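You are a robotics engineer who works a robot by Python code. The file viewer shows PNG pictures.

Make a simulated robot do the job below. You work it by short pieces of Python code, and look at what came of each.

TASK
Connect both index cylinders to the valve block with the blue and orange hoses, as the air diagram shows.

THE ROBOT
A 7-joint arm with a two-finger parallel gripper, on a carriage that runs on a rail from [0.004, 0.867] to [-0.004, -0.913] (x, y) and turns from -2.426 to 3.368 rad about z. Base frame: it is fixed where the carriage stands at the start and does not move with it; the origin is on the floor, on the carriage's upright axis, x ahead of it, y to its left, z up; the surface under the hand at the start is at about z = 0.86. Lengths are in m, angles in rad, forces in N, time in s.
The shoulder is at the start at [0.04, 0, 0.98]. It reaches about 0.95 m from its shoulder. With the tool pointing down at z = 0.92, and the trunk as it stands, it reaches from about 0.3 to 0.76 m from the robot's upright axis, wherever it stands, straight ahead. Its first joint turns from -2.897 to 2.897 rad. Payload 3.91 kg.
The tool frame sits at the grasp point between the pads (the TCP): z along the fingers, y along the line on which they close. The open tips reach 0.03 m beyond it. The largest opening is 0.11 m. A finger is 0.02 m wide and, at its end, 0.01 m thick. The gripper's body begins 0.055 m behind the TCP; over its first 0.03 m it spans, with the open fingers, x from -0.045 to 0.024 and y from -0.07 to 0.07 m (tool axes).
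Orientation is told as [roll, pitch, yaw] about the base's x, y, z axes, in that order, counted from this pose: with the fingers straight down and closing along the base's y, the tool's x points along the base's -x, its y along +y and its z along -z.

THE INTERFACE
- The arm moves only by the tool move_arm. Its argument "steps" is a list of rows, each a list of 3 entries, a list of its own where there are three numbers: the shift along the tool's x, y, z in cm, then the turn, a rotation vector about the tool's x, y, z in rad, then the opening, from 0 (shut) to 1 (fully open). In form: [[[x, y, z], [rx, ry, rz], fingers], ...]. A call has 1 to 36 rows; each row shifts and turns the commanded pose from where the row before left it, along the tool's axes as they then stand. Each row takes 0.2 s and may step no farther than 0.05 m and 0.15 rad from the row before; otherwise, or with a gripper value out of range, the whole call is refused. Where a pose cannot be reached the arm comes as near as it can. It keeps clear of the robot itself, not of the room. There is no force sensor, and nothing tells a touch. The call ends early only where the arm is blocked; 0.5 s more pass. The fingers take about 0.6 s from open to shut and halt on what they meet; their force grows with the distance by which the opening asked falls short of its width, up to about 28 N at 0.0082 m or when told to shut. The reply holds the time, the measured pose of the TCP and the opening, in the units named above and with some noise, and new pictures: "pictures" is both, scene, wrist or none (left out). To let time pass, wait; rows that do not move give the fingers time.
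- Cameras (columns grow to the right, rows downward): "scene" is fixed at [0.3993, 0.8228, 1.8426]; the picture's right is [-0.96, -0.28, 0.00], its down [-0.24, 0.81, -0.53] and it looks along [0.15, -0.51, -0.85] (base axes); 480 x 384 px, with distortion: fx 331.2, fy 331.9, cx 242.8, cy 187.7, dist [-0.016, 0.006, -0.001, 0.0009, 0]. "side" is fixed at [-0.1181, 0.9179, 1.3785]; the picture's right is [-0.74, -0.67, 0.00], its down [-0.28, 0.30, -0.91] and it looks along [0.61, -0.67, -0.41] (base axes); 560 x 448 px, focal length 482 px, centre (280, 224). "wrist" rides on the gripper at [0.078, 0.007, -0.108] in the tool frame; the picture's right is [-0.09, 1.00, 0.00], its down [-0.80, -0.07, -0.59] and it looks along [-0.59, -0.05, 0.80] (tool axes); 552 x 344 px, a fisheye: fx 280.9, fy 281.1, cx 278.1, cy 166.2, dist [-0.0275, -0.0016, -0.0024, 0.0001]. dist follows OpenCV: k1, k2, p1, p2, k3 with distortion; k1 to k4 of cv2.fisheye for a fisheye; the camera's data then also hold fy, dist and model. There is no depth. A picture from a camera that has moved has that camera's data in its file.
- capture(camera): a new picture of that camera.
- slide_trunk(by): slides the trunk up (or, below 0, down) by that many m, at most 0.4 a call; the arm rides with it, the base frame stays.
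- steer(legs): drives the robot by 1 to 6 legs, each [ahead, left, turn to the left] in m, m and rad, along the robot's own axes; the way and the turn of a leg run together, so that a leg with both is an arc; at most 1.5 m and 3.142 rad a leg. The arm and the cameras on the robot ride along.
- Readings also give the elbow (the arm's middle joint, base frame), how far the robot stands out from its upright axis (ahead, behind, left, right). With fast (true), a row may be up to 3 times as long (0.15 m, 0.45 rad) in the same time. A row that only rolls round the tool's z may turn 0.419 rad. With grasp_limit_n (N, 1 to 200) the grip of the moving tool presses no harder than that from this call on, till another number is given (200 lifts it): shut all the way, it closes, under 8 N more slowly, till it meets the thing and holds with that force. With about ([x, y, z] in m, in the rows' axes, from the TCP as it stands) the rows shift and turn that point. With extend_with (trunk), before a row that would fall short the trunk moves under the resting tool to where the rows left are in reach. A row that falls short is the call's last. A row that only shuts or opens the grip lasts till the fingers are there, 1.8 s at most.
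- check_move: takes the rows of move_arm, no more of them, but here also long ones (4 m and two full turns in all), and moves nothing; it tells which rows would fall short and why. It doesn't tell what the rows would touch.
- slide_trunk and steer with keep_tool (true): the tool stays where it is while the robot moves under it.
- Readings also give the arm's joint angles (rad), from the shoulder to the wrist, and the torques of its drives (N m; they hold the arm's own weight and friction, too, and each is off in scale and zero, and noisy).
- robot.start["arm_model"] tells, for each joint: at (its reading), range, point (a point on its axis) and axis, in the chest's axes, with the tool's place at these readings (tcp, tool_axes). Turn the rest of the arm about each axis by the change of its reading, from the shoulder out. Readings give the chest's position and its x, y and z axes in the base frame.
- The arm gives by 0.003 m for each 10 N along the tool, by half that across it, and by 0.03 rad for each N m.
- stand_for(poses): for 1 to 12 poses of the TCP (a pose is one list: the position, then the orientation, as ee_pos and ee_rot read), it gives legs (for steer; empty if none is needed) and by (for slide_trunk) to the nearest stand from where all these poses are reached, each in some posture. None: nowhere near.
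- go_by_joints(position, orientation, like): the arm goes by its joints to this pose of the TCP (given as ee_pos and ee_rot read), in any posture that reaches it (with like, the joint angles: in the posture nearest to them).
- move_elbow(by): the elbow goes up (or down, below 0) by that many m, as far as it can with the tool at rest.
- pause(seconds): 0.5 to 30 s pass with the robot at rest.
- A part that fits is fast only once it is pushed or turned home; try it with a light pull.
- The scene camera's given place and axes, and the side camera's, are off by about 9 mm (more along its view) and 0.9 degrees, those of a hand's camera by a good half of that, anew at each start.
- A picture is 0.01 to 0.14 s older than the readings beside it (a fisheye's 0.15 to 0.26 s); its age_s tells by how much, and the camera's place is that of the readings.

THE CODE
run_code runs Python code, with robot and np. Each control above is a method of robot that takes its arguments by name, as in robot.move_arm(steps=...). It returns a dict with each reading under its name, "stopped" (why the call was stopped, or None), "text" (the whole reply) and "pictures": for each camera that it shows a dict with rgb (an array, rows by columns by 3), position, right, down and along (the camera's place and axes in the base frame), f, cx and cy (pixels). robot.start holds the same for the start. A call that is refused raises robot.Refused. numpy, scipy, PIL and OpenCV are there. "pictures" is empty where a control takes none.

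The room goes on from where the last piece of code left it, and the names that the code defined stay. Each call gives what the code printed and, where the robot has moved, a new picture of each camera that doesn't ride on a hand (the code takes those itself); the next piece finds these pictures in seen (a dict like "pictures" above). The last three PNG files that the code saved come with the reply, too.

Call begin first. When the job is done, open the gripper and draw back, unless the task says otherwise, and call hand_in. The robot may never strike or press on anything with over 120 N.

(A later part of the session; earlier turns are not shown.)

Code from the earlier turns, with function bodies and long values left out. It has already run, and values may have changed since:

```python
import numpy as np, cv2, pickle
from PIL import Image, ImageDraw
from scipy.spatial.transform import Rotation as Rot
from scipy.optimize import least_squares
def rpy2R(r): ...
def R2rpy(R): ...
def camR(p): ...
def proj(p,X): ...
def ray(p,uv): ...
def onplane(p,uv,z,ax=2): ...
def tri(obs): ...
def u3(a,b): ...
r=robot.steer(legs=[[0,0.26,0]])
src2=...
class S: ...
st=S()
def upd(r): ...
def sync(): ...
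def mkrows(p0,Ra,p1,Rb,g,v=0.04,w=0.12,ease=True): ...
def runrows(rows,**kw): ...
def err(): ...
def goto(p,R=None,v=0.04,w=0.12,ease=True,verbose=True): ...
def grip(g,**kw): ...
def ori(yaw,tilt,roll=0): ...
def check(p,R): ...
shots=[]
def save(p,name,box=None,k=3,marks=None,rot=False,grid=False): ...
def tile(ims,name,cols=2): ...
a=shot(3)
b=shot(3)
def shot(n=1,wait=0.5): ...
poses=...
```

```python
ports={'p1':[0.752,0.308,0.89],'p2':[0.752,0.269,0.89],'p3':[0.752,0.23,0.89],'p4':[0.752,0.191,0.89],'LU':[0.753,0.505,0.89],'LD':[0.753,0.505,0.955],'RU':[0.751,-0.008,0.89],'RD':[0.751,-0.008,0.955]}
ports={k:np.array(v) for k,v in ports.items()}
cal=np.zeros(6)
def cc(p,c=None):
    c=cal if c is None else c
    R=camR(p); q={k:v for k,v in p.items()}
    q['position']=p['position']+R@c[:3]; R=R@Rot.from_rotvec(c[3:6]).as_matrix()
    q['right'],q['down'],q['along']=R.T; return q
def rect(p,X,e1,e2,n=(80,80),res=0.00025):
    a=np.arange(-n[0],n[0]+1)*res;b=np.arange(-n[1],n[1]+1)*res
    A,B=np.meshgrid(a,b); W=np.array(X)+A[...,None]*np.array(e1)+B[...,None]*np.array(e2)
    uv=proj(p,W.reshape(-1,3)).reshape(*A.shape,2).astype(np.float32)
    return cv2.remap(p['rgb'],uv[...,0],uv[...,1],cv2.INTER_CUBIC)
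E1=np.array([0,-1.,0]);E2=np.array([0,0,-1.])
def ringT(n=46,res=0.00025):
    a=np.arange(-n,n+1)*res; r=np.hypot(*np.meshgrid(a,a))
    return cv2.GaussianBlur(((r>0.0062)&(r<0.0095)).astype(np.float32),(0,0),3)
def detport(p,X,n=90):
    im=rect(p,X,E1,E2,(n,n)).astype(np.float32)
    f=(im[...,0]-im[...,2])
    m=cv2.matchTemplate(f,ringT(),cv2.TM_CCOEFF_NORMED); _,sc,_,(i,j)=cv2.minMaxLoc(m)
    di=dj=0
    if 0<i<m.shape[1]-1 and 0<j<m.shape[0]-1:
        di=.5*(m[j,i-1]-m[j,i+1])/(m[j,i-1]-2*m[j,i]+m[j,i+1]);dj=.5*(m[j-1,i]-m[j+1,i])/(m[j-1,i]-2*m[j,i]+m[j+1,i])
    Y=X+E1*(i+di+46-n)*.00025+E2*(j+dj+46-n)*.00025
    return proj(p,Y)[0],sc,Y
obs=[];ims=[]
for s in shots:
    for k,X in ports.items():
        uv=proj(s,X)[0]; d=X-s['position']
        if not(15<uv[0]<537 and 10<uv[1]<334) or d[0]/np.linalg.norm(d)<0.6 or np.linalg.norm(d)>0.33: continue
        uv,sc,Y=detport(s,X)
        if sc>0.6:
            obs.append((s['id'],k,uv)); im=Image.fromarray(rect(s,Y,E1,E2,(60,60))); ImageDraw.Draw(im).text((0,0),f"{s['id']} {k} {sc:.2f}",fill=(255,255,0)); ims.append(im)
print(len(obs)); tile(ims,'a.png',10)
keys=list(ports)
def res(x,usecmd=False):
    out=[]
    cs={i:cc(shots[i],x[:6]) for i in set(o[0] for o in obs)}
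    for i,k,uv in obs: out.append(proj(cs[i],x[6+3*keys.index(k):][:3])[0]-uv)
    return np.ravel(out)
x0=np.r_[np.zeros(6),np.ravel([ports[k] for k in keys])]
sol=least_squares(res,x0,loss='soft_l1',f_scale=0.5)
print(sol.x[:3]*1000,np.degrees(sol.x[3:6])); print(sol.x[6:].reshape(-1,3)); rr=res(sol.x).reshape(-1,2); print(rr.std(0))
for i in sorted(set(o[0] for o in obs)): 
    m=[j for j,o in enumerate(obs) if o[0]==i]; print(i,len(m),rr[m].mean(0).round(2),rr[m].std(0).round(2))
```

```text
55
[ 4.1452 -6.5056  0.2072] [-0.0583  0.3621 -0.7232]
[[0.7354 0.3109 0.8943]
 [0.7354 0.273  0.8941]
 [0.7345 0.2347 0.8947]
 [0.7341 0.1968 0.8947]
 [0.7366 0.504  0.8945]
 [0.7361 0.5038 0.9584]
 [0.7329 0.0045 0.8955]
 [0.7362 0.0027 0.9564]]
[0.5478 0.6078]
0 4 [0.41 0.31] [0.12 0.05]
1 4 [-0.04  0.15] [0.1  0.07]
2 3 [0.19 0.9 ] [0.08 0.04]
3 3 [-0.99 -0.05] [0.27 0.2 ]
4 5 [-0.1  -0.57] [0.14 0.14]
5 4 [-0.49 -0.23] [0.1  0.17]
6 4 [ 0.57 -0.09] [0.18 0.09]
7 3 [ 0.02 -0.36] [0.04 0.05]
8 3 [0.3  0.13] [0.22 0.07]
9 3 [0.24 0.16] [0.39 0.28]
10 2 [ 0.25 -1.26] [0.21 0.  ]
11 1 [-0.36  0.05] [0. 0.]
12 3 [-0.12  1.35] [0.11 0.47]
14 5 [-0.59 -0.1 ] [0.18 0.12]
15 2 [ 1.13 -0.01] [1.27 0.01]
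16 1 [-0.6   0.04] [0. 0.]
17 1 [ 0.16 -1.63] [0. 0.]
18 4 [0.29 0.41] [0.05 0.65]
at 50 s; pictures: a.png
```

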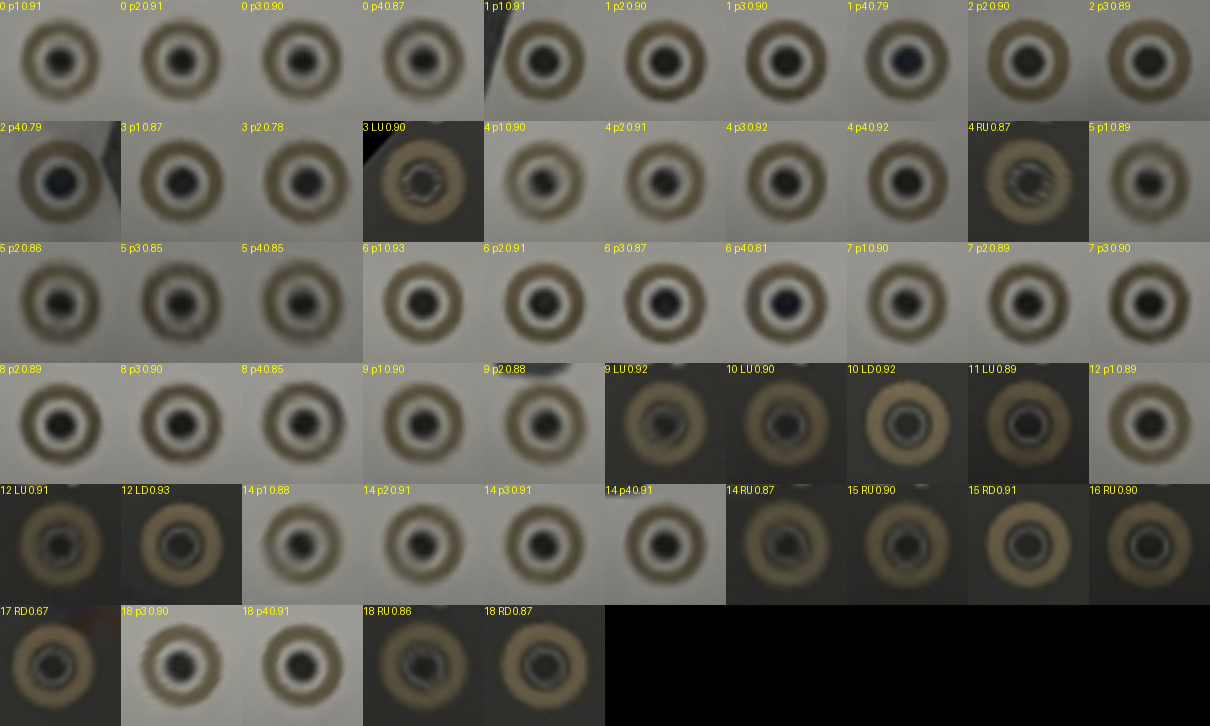

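```python
cal=sol.x[:6].copy()
for i,k in enumerate(keys): ports[k]=sol.x[6+3*i:9+3*i].copy()
def ringG(n=46,res=0.00025,a=(0.0057,0.0095)):
    t=np.arange(-n,n+1)*res; r=np.hypot(*np.meshgrid(t,t)); return r
def detport(p,X,n=70):
    im=rect(p,X,E1,E2,(n,n)).astype(np.float32)
    g=im.mean(2); r=ringG()
    dark = X[1]>0.4 or X[1]<0.1
    if dark: T=np.select([r<0.0034,r<0.0056,r<0.0095],[32,52,78],45)
    else: T=np.select([r<0.0034,r<0.0057,r<0.0095],[20,130,65],130)
    T=cv2.GaussianBlur(T.astype(np.float32),(0,0),2.5)
    m=cv2.matchTemplate(g,T,cv2.TM_CCOEFF_NORMED); _,sc,_,(i,j)=cv2.minMaxLoc(m)
    di=dj=0
    if 0<i<m.shape[1]-1 and 0<j<m.shape[0]-1:
        di=.5*(m[j,i-1]-m[j,i+1])/(m[j,i-1]-2*m[j,i]+m[j,i+1]);dj=.5*(m[j-1,i]-m[j+1,i])/(m[j-1,i]-2*m[j,i]+m[j+1,i])
    Y=X+E1*(i+di+46-n)*.00025+E2*(j+dj+46-n)*.00025
    return proj(p,Y)[0],sc,Y
obs=[];ims=[]
for s in shots:
    c=cc(s)
    for k,X in ports.items():
        uv=proj(c,X)[0]; d=X-c['position']
        if not(15<uv[0]<537 and 10<uv[1]<334) or d[0]/np.linalg.norm(d)<0.45 or np.linalg.norm(d)>0.36: continue
        uv,sc,Y=detport(c,X)
        if sc>0.8:
            obs.append((s['id'],k,uv)); im=Image.fromarray(rect(c,Y,E1,E2,(60,60))); ImageDraw.Draw(im).text((0,0),f"{s['id']} {k} {sc:.2f}",fill=(255,255,0)); ims.append(im)
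print(len(obs)); tile(ims,'a.png',10)
Mp=np.mean([s['tR'].T@(s['position']-s['tp']) for s in shots],0); MR=Rot.from_matrix([s['tR'].T@camR(s) for s in shots]).mean().as_matrix()
print(Mp,MR.T)
def alt(s,mode):
    if mode=='cam': return s
    p,R=(s['cp'],s['cR']) if mode=='cmd' else (s['tp'],s['tR'])
    q=dict(s); q['position']=p+R@Mp; q['right'],q['down'],q['along']=(R@MR).T; return q
for mode in ['cmd','meas','cam']:
    sh=[alt(s,mode) for s in shots]
    def res(x):
        cs={i:cc(sh[i],x[:6]) for i in set(o[0] for o in obs)}
        return np.ravel([proj(cs[i],x[6+3*keys.index(k):][:3])[0]-uv for i,k,uv in obs])
    sol=least_squares(res,np.r_[cal,np.ravel([ports[k] for k in keys])],loss='soft_l1',f_scale=0.7)
    print(mode,sol.x[:3]*1000,np.degrees(sol.x[3:6])); print(sol.x[6:].reshape(-1,3)); rr=res(sol.x).reshape(-1,2); print(rr.std(0))
for i in sorted(set(o[0] for o in obs)): 
    m=[j for j,o in enumerate(obs) if o[0]==i]; print(i,len(m),rr[m].mean(0).round(2),rr[m].std(0).round(2))
```

```text
85
[ 0.0774  0.007  -0.1093] [[-0.0882  0.9961  0.0001]
 [-0.8015 -0.0709 -0.5938]
 [-0.5915 -0.0525  0.8046]]
cmd [ 3.652  -7.7381  0.2695] [-0.4909  0.4547 -0.5902]
[[0.7364 0.3109 0.8927]
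 [0.7358 0.2728 0.8929]
 [0.7345 0.2347 0.8936]
 [0.734  0.1968 0.8938]
 [0.7376 0.5048 0.8937]
 [0.7374 0.5043 0.9569]
 [0.733  0.0045 0.894 ]
 [0.7328 0.0042 0.957 ]]
[0.6591 0.4191]
meas [ 2.9096 -6.3675  0.7727] [-0.292   0.6371 -0.6867]
[[0.736  0.3106 0.8953]
 [0.7358 0.2728 0.8952]
 [0.7357 0.2349 0.8951]
 [0.7356 0.1969 0.8951]
 [0.7373 0.5036 0.8952]
 [0.7374 0.5033 0.9582]
 [0.7355 0.0038 0.8948]
 [0.7357 0.0034 0.958 ]]
[0.8333 0.6002]
cam [ 3.5246 -5.4555  0.3783] [ 0.099   0.4982 -0.6701]
[[0.7353 0.3108 0.8947]
 [0.7351 0.2728 0.8946]
 [0.7348 0.2348 0.8947]
 [0.7345 0.1968 0.8947]
 [0.7362 0.5036 0.8952]
 [0.7364 0.5035 0.9584]
 [0.7342 0.0035 0.8948]
 [0.7348 0.0031 0.9576]]
[0.4985 0.575 ]
0 5 [0.29 0.38] [0.04 0.04]
1 7 [0.13 0.2 ] [0.16 0.11]
2 4 [0.48 0.85] [0.12 0.08]
3 4 [-0.64  0.06] [0.09 0.13]
4 5 [-0.13 -0.6 ] [0.08 0.23]
5 7 [-0.44 -0.02] [0.12 0.14]
6 8 [0.53 0.09] [0.14 0.1 ]
7 4 [ 0.11 -0.12] [0.04 0.19]
8 3 [0.41 0.15] [0.09 0.09]
9 5 [-0.28  0.17] [0.46 0.1 ]
10 4 [ 0.29 -1.44] [0.38 0.2 ]
11 4 [-0.16 -0.15] [0.36 0.08]
12 4 [-0.42  0.94] [0.06 0.37]
13 2 [ 0.28 -0.73] [0.13 0.01]
14 5 [-0.72 -0.1 ] [0.1  0.06]
15 5 [ 0.62 -0.05] [0.38 0.17]
16 3 [-0.98 -0.38] [0.52 0.02]
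17 2 [ 0.09 -1.33] [0.39 0.36]
18 4 [0.03 0.4 ] [0.11 0.75]
at 50 s; pictures: a.png
```

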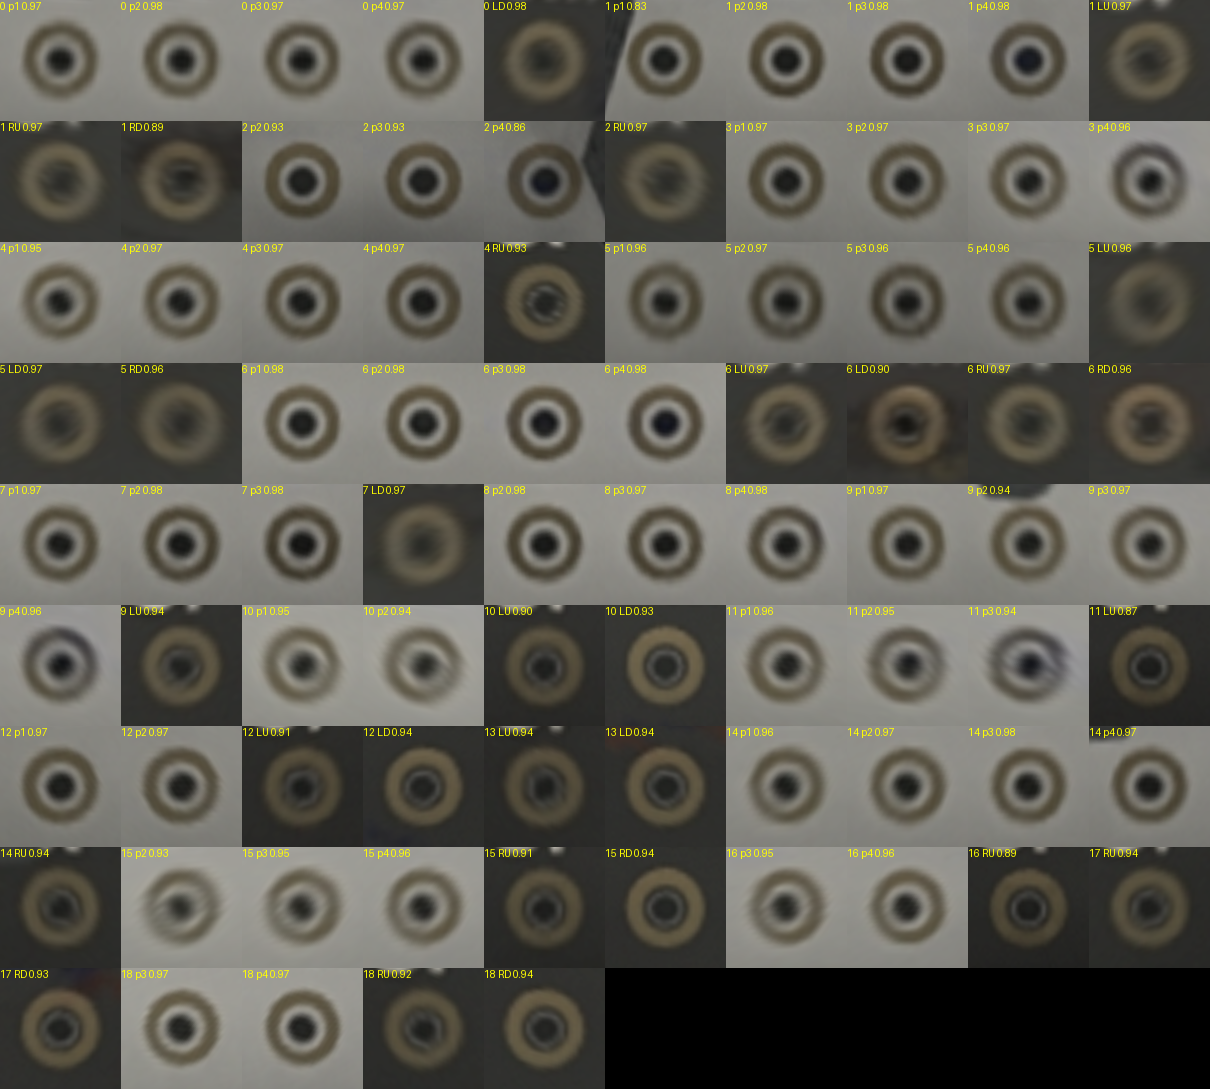

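```python
def fused(s):
    a=[alt(s,m) for m in ['cam','cmd','meas']]; w=np.array([.45,.35,.2])
    q=dict(s); q['position']=sum(wi*x['position'] for wi,x in zip(w,a)); q['right'],q['down'],q['along']=Rot.from_matrix([camR(x) for x in a]).mean(weights=w).as_matrix().T; return q
sh=[fused(s) for s in shots]; N=len(sh)
def res(x):
    cs={i:cc(sh[i],x[:6]+x[30+6*i:36+6*i]) for i in range(N)}
    a=np.ravel([proj(cs[i],x[6+3*keys.index(k):][:3])[0]-uv for i,k,uv in obs])/0.15
    b=(x[30:].reshape(-1,6)/np.array([.0004]*3+[.0015]*3)).ravel()
    return np.r_[a,b]
sol=least_squares(res,np.r_[cal,np.ravel([ports[k] for k in keys]),np.zeros(6*N)],loss='soft_l1',f_scale=2,x_scale=0.001)
print(sol.x[:3]*1000,np.degrees(sol.x[3:6])); print(sol.x[6:30].reshape(-1,3)); print(res(sol.x)[:2*len(obs)].std(),res(sol.x)[2*len(obs):].std())
J=sol.jac; sd=np.sqrt(np.diag(np.linalg.inv(J.T@J))); print(sd[:12]*1000)
cal=sol.x[:6].copy()
for i,k in enumerate(keys): ports[k]=sol.x[6+3*i:9+3*i].copy()
def C(s): return cc(fused(s))
# camera in tool frame
def toolcam(s):
    q=dict(s); q['position']=Mp; q['right'],q['down'],q['along']=MR.T; return cc(q)
print(toolcam(shots[0])['position'])
goto([0.60,0.15,1.0],ori(0,25)); s1=shot(3); grip(0.15); s2=shot(3); print(st.gap); grip(0.3); s3=shot(3); print(st.gap)
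ims=[]
for s in [s1,s2,s3]:
    g=s['gap']/2; tc=toolcam(s)
    mk=proj(tc,[[x,y,z] for x in(-.01,.01) for y in (-g,g) for z in (0.03,0.02,0.01,0)])
    ims.append(save(s,None,(140,90,420,230),5,marks=mk,rot=True))
tile(ims,'a.png',1)
```

```text
[ 3.8257 -6.2144  0.4034] [-0.2389  0.4955 -0.648 ]
[[0.7358 0.3111 0.8948]
 [0.7356 0.2731 0.8948]
 [0.7354 0.2351 0.8947]
 [0.7352 0.197  0.8947]
 [0.7371 0.5043 0.895 ]
 [0.7371 0.5042 0.9582]
 [0.7341 0.004  0.895 ]
 [0.7342 0.004  0.9579]]
0.2731978271590986 0.5399048447129836
[0.4948 0.8136 0.5515 1.7762 0.9199 0.8289 0.4632 0.5072 0.8112 0.4562 0.5058 0.8108]
[ 0.0819  0.0112 -0.1053]
at [0.5998 0.1493 1.0005] rpy [ -0.1 -25.2   0.2] err mm [-0.2 -0.7  0.5] deg [-0.1  -0.21  0.12] gap 0.1101
0.0163
0.0334
at 55 s; pictures: scene, side
```

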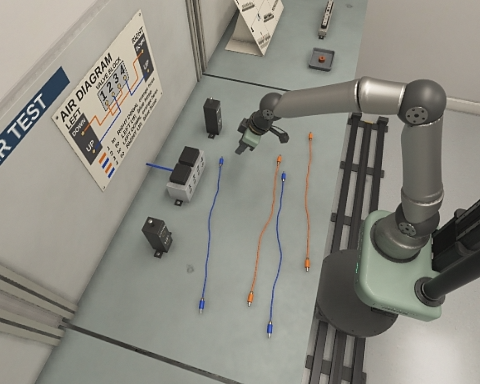

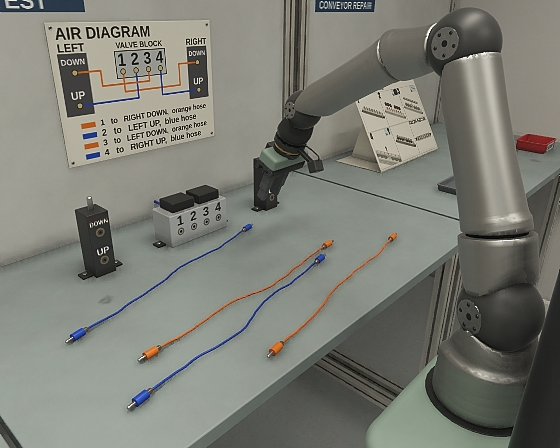

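View /workdir/runs/start0/a.png

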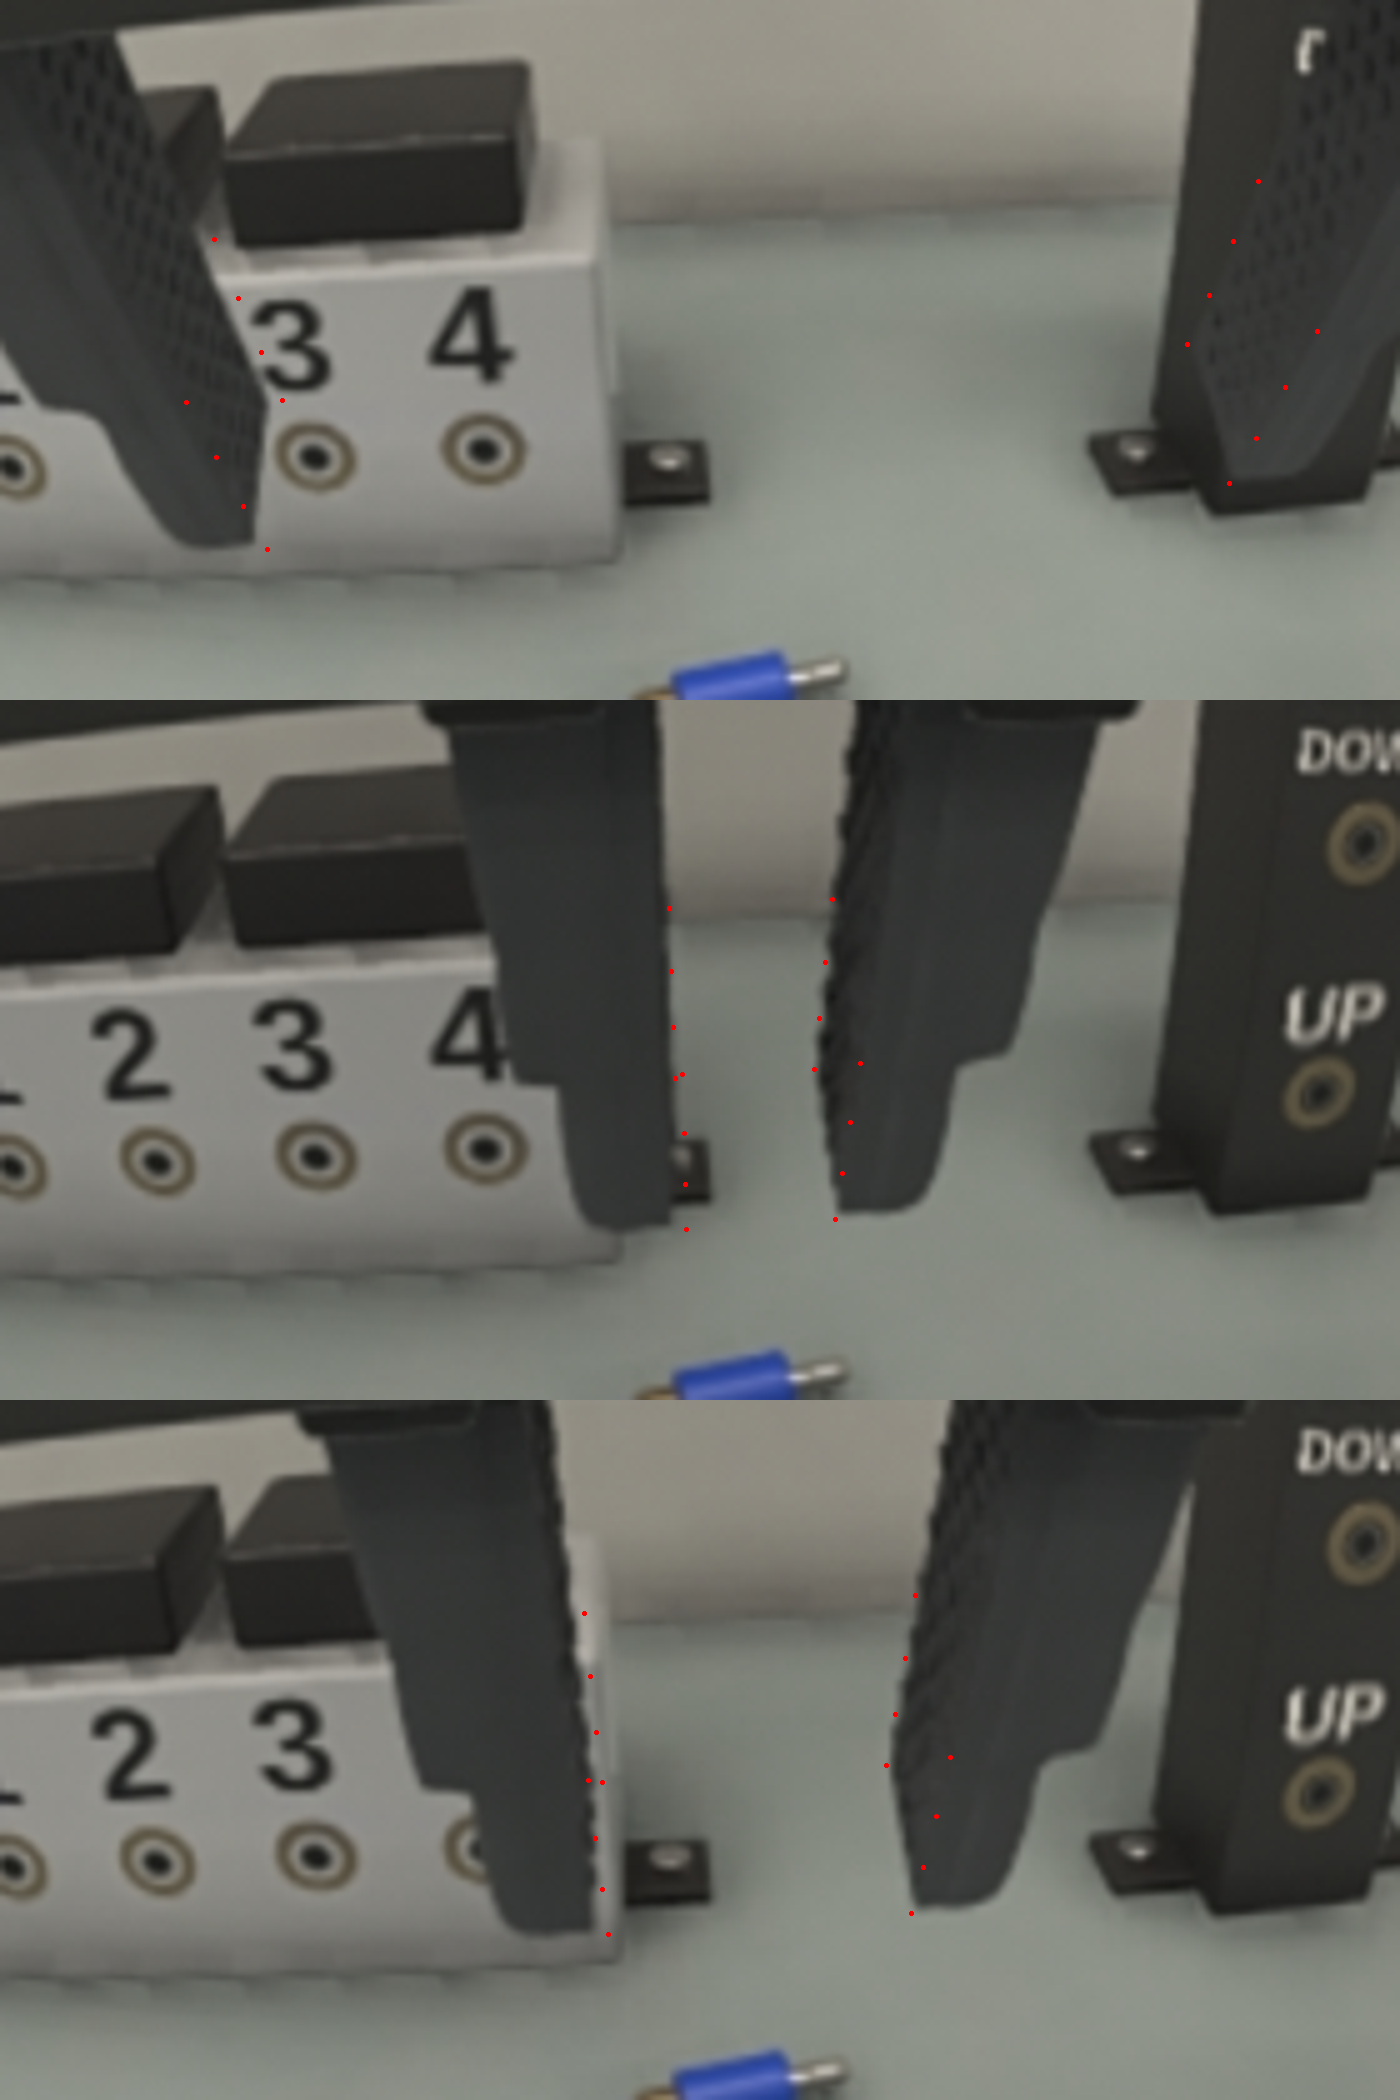

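```python
grip(1.0)
V=[]
for p,R in [([0.66,0.15,0.92],ori(0,10)),([0.64,0.17,0.93],ori(-35,25)),([0.62,0.17,0.93],ori(-70,25)),([0.62,0.15,0.93],ori(0,35))]:
    goto(p,R); V.append(shot(3))
ims=[]
for s in V:
    c=C(s); uv=proj(c,[0.675,0.15,0.868])[0].round().astype(int); print(uv)
    ims.append(save(s,None,(uv[0]-50,uv[1]-35,uv[0]+50,uv[1]+35),7,grid=True))
tile(ims,'b.png',2)
```

```text
at [0.6595 0.1507 0.9211] rpy [ -0.1 -10.1   0.2] err mm [-0.5  0.7  1.1] deg [-0.06 -0.08  0.16] gap 0.1096
at [0.641  0.1694 0.9312] rpy [  0.1 -24.9 -35. ] err mm [ 1.  -0.6  1.2] deg [0.09 0.03 0.07] gap 0.1096
at [0.6201 0.1709 0.9311] rpy [  0.2 -25.  -70.1] err mm [0.1 0.9 1.1] deg [ 0.07 -0.14 -0.  ] gap 0.1096
at [0.6205 0.1495 0.9321] rpy [ -0.1 -35.2   0.3] err mm [ 0.5 -0.5  2.1] deg [-0.09 -0.18  0.22] gap 0.1096
[271 128]
[278 118]
[334 114]
[272 112]
at 66 s; pictures: scene, side, b.png
```

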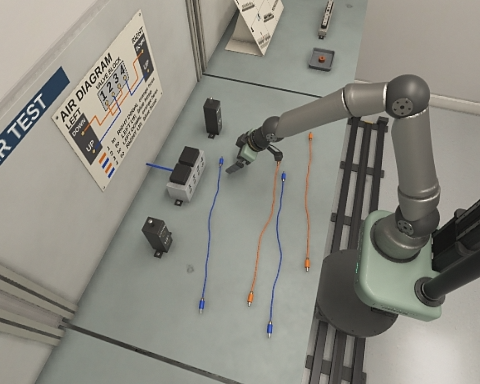

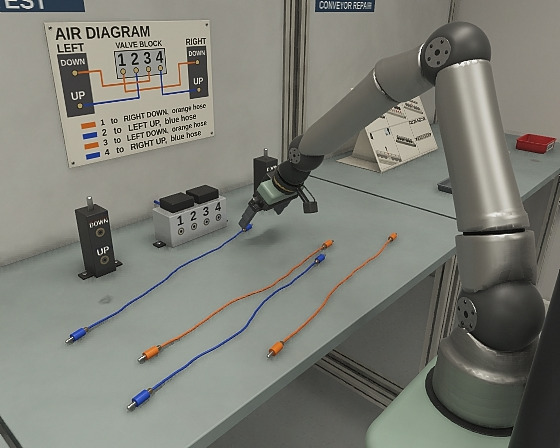

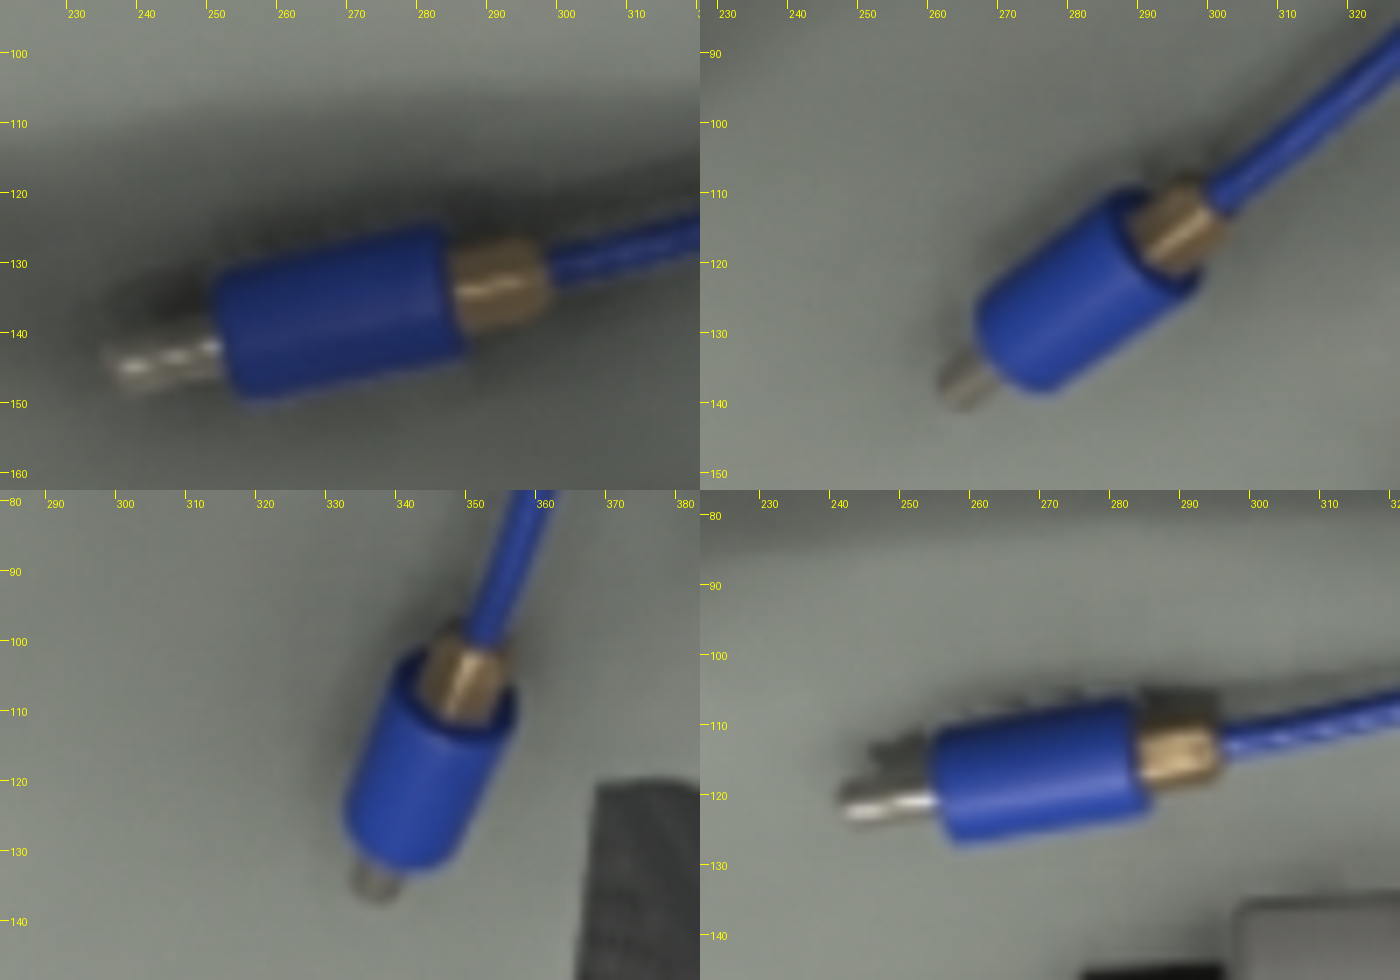

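```python
from scipy import ndimage as ndi
def colf(rgb,col):
    a=rgb.astype(np.float32)
    if col=='b': return (a[...,2]-0.5*(a[...,0]+a[...,1]))
    return (a[...,0]-1.35*a[...,1]+0.35*a[...,2]) if False else (a[...,0]-a[...,1])
def axisv(yaw,pit): return np.array([np.cos(yaw)*np.cos(pit),np.sin(yaw)*np.cos(pit),np.sin(pit)])
TH=np.linspace(0,2*np.pi,40,endpoint=False)
def cylpts(c,a,r,s0,s1):
    e1=np.cross(a,[0.1,0.13,1]);e1/=np.linalg.norm(e1);e2=np.cross(a,e1)
    ring=r*(np.outer(np.cos(TH),e1)+np.outer(np.sin(TH),e2))
    return np.r_[c+a*s0+ring,c+a*s1+ring]
from scipy.spatial import ConvexHull
def sd_hull(uv,pts):
    h=ConvexHull(uv); return (pts@h.equations[:,:2].T+h.equations[:,2]).max(1)
def contour(p,col,uv0,half=40,openpx=7,frac=0.45):
    k=6; x0,y0=int(uv0[0])-half,int(uv0[1])-half
    a=np.array(Image.fromarray(p['rgb']).crop((x0,y0,x0+2*half,y0+2*half)))
    f=colf(a,col); f=cv2.resize(f,None,fx=k,fy=k,interpolation=cv2.INTER_CUBIC)
    m=f>30
    ker=cv2.getStructuringElement(cv2.MORPH_ELLIPSE,(int(openpx*k)|1,int(openpx*k)|1))
    mo=cv2.morphologyEx(m.astype(np.uint8),cv2.MORPH_OPEN,ker)
    lab,n=ndi.label(mo)
    if n==0: return None
    cs=np.array(ndi.center_of_mass(mo,lab,range(1,n+1))); j=np.argmin(np.linalg.norm(cs-half*k,axis=1))+1
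    mo=lab==j
    loc=ndi.maximum_filter(f,size=3*k+1); bg=np.median(f[~m]); m2=((f-bg)>frac*(loc-bg))&(f>12)&ndi.binary_dilation(mo,iterations=2*k)
    m2=ndi.binary_fill_holes(m2|mo&ndi.binary_erosion(mo,iterations=k))
    c=max(cv2.findContours(m2.astype(np.uint8),cv2.RETR_EXTERNAL,cv2.CHAIN_APPROX_NONE)[0],key=len)[:,0][::4]
    return (c+.5)/k-.5+[x0,y0]
PR,PL=0.008,0.026
def drawplug(im,cam,c,a,box,k,parts=None):
    d=ImageDraw.Draw(im)
    for (r,s0,s1),colr in zip(parts or [(PR,-PL/2,PL/2),(NR,PL/2,PL/2+NL),(0.005,-PL/2-0.01,-PL/2)],[(255,255,0),(255,0,0),(0,255,0)]):
        uv=proj(cam,cylpts(c,a,r,s0,s1)); h=uv[ConvexHull(uv).vertices]; h=(h-np.array(box[:2])+.5)*k-.5
        d.line([tuple(x) for x in np.r_[h,h[:1]]],fill=colr)
    return im
NR,NL=0.003,0.014
cams=[C(s) for s in V]
cons=[contour(s,'b',proj(c,[0.68,0.15,0.868])[0]) for s,c in zip(V,cams)]
def resf(x,masks):
    a=axisv(x[3],x[4]); return np.concatenate([sd_hull(proj(c,cylpts(x[:3],a,x[5],-x[6]/2,x[6]/2)),P[m]) for c,P,m in zip(cams,cons,masks)])
x=np.array([0.68,0.15,0.868,-1.25,0,0.008,0.026]); masks=[np.ones(len(P),bool) for P in cons]
for it in range(3):
    so=least_squares(resf,x,args=(masks,),loss='soft_l1',f_scale=0.4,x_scale=[.001]*3+[.05,.05,.001,.001]); x=so.x; a=axisv(x[3],x[4])
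    masks=[sd_hull(proj(c,cylpts(x[:3],a,0.005,-x[6]/2-0.02,-x[6]/2)),P)>1 for c,P in zip(cams,cons)]
print(x,np.degrees(x[3:5]),so.fun.std())
PR,PL=x[5],x[6]
ims=[]
for s,c,P in zip(V,cams,cons):
    uv=proj(c,x[:3])[0].round().astype(int); box=(uv[0]-45,uv[1]-30,uv[0]+45,uv[1]+30)
    ims.append(drawplug(save(s,None,box,8),c,x[:3],a,box,8))
tile(ims,'b.png',2)
```

```text
[ 0.6845  0.1477  0.867  -1.3518  0.003   0.0069  0.0215] [-77.455    0.1728] 0.5824127103752834
at 66 s; pictures: b.png
```

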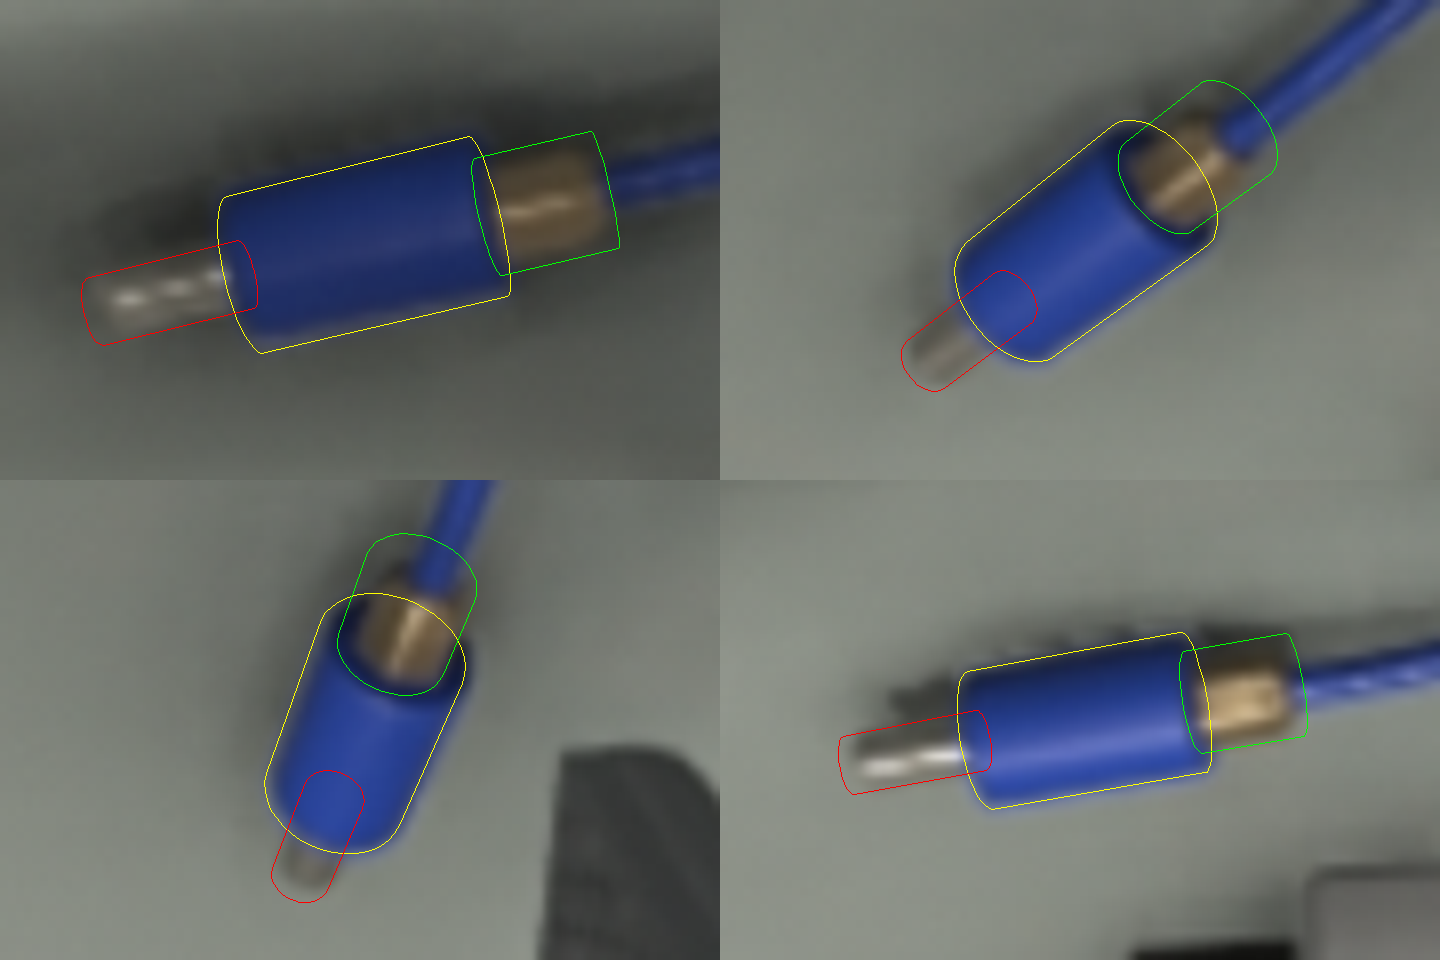

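```python
PR,PL,NR,NL=0.007,0.0218,0.0029,0.013
ZP=0.867; TILT=25
def fitplug(views,col,c0,yaw0,free=False,name='b.png',half=40):
    cams=[C(s) for s in views]
    cons=[contour(s,col,proj(c,c0)[0],half=half,openpx=min(8,0.009*281/np.linalg.norm(c['position']-c0))) for s,c in zip(views,cams)]
    # re-seed from first contour
    g=onplane(cams[0],cons[0].mean(0),c0[2])[0]
    def un(x): return (x[:3],axisv(x[3],x[4]))
    def resf(x,masks):
        c,a=un(x); pr=[(x[2]-c0[2])/(0.01 if free else 0.00005),x[4]/(0.3 if free else 0.002)]
        return np.concatenate([sd_hull(proj(cm,cylpts(c,a,PR,-PL/2,PL/2)),P[m]) for cm,P,m in zip(cams,cons,masks)]+[pr])
    x=np.r_[g,np.radians(yaw0),0]; masks=[np.ones(len(P),bool) for P in cons]
    for it in range(3):
        so=least_squares(resf,x,args=(masks,),loss='soft_l1',f_scale=0.5,x_scale=[.001]*3+[.05,.05]); x=so.x; c,a=un(x)
        masks=[sd_hull(proj(cm,cylpts(c,a,0.0047,-PL/2-0.03,-PL/2)),P)>1 for cm,P in zip(cams,cons)]
    ims=[]
    for s,cm in zip(views,cams):
        uv=proj(cm,c)[0].round().astype(int); box=(uv[0]-45,uv[1]-35,uv[0]+45,uv[1]+35)
        ims.append(drawplug(save(s,None,box,6),cm,c,a,box,6).rotate(180))
    tile(ims,name,min(2,len(ims)))
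    print('plug',c,'yaw,pitch',np.degrees(x[3:5]).round(1),'rms',so.fun.std().round(2))
    return c,np.degrees(x[3]),np.degrees(x[4])
def graspTCP(c,yaw,tilt=TILT,sF=0.0075,hB=-0.0052):
    R=ori(yaw,tilt); a=axisv(np.radians(yaw),0)
    B=np.array(c)+a*(sF-0.02*np.cos(np.radians(tilt)))+[0,0,hB]
    return B-R@np.array([0.01,0,0.03]),R
goto([0.56,0.25,1.02],ori(0,25))
goto([0.56,0.58,0.96],ori(45,20)); v1=shot(2)
p,R=graspTCP([0.58,0.65,ZP],97); goto(p+[0,0,0.04],R); v2=shot(2)
print(st.q)
c,yaw,_=fitplug([v2,v1],'b',np.array([0.58,0.65,ZP]),97)
save(v2,'a.png',k=2,rot=True)
```

```text
at [0.5594 0.2489 1.0194] rpy [ -0.1 -25.4   0.3] err mm [-0.6 -1.1 -0.6] deg [-0.1  -0.44  0.24] gap 0.1096
at [0.5586 0.5797 0.9608] rpy [ -0.1 -20.1  45. ] err mm [-1.4 -0.3  0.8] deg [-0.   -0.08  0.01] gap 0.1096
at [0.5807 0.6352 0.9331] rpy [ -0.3 -24.8  97.1] err mm [-1.  -0.7 -0.1] deg [-0.21 -0.29 -0.  ] gap 0.1096
[ 0.049  0.955  1.019  1.288 -0.468  1.014 -0.869]
plug [0.5797 0.6447 0.867 ] yaw,pitch [102.2  -0. ] rms 0.59
at 73 s; pictures: scene, side, b.png, a.png
```

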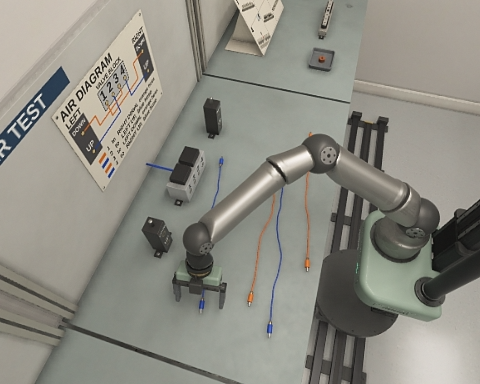

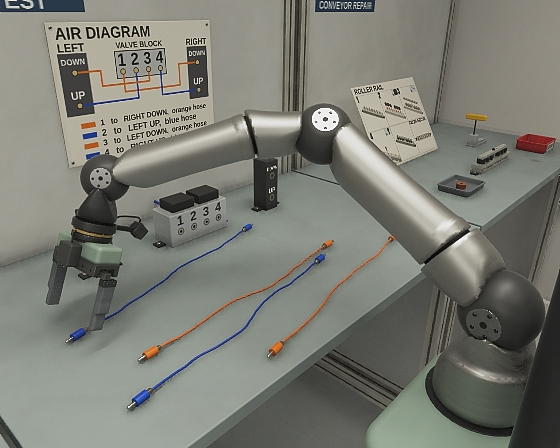

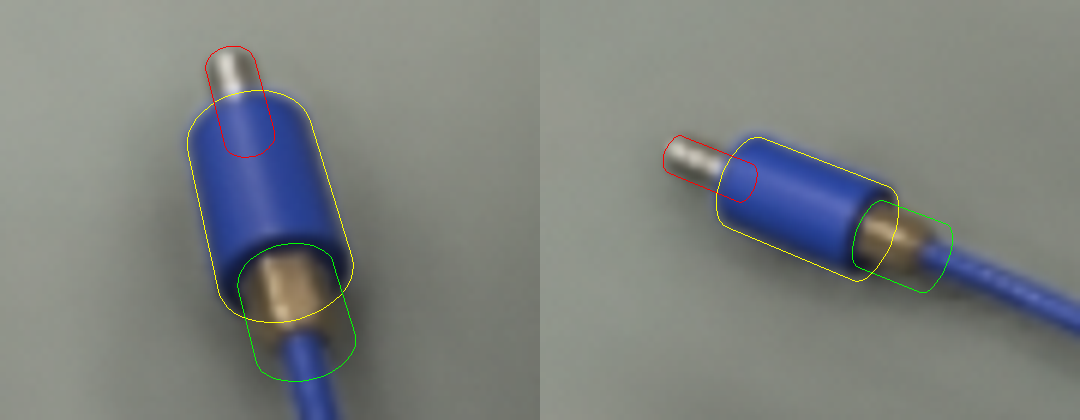

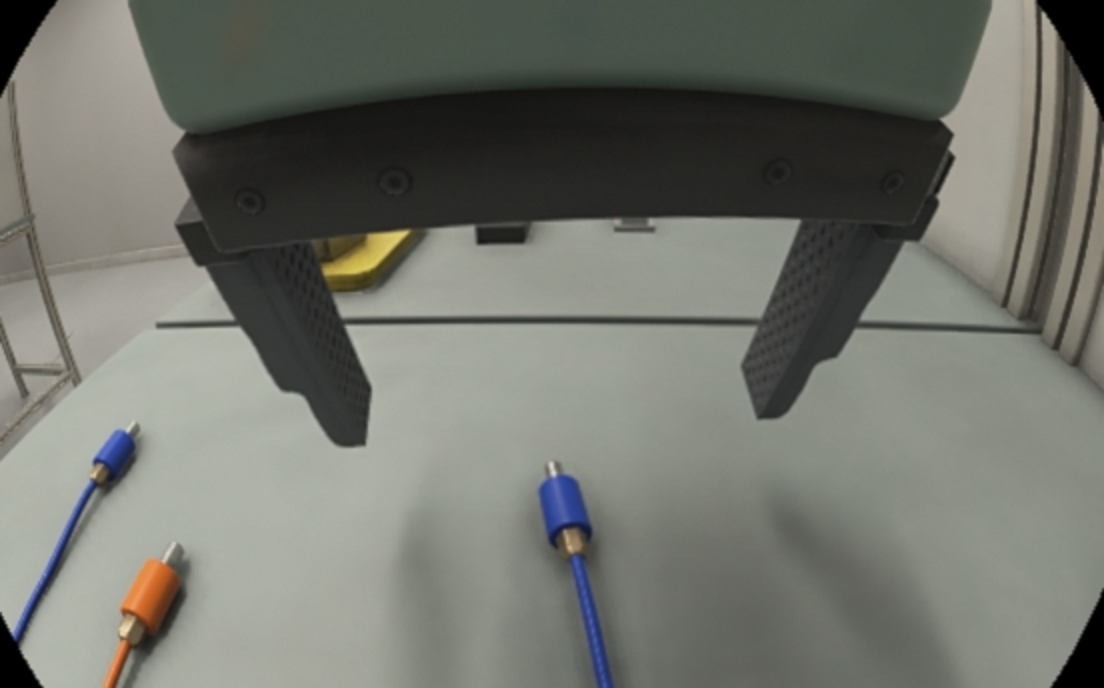

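```python
grip(0.3)
p,R=graspTCP(c,yaw); goto(p+[0,0,0.012],R,v=0.015); v3=shot(2)
c,yaw,_=fitplug([v3],'b',c,yaw)
p,R=graspTCP(c,yaw); goto(p,R,v=0.005); v4=shot(2); print(st.tq)
c2,yaw2,_=fitplug([v4],'b',c,yaw)
save(v4,'a.png',(200,80,360,200),6,rot=True)
```

```text
at [0.5823 0.6301 0.9041] rpy [ -0.2 -24.8 102.2] err mm [-0.4 -0.7 -1.2] deg [-0.2  -0.26 -0.06] gap 0.0338
plug [0.58   0.6449 0.867 ] yaw,pitch [102.3  -0. ] rms 0.99
at [0.5828 0.6303 0.8926] rpy [ -0.3 -24.8 102.2] err mm [-0.2 -0.7 -0.7] deg [-0.13 -0.29 -0.21] gap 0.0338
[  0.66 -16.17   7.47  -5.78   0.55  -0.22  -0.13]
plug [0.5794 0.6451 0.867 ] yaw,pitch [103.  -0.] rms 1.73
at 78 s; pictures: scene, side, b.png, a.png
```

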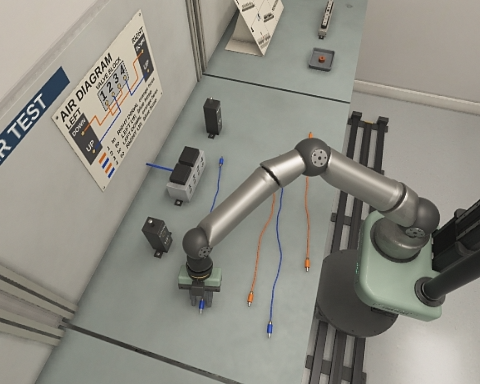

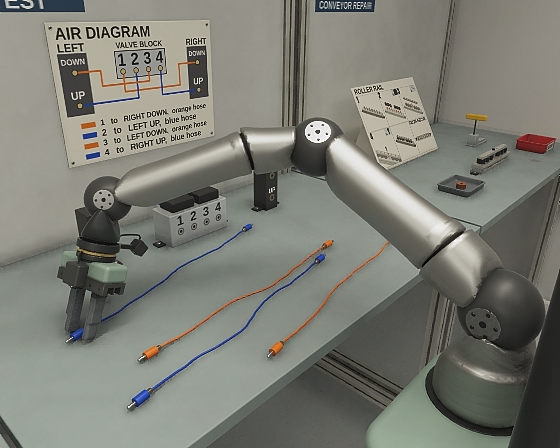

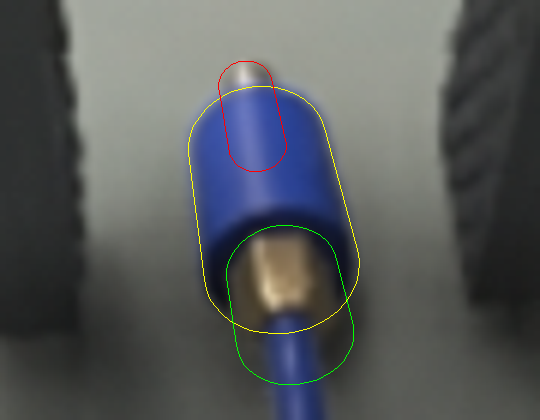

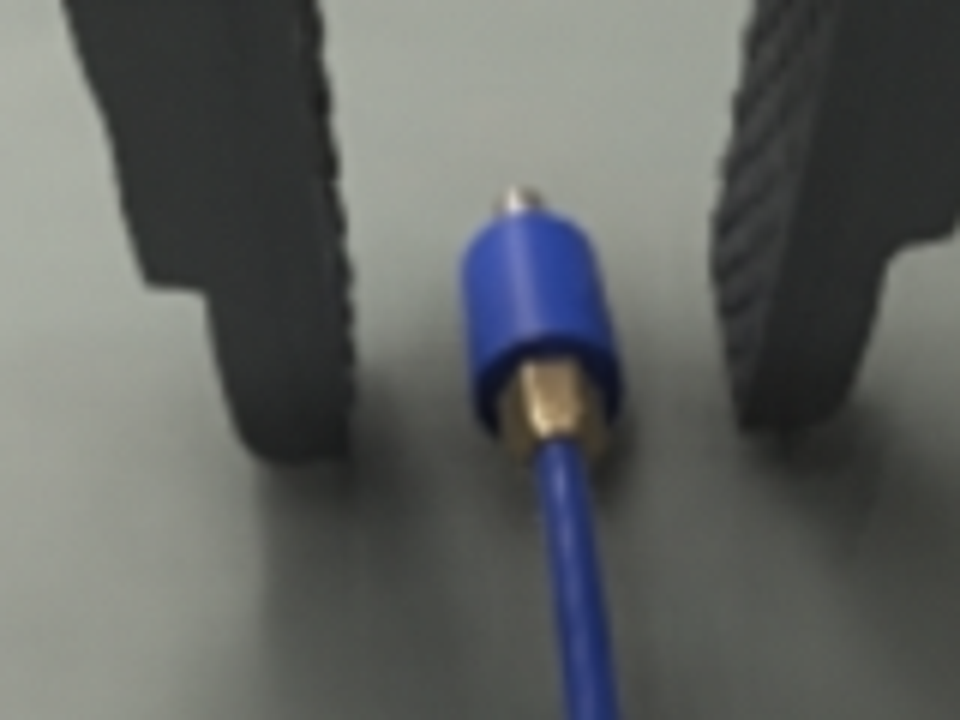

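```python
grip(0.17); grip(0.0); g1=shot(3); print('gap',st.gap)
goto(st.cp+[0,0,0.04],v=0.015); g2=shot(3)
def nominal_inhand(tilt=TILT):
    p,R=graspTCP([0,0,0],0,tilt); return R.T@(-p),R.T@np.array([1.,0,0])
ch,ah=nominal_inhand(); print(ch,ah)
box=(235,105,325,185)
tile([drawplug(save(s,None,box,8),toolcam(s),ch,ah,box,8).rotate(180) for s in (g1,g2)],'a.png')
```

```text
gap 0.0125
at [0.582  0.6301 0.9329] rpy [ -0.2 -24.8 102.7] err mm [-1.  -0.9 -0.4] deg [-0.21 -0.21  0.35] gap 0.0125
[-0.0018  0.      0.0298] [-0.9063  0.      0.4226]
at 82 s; pictures: scene, side, a.png
```

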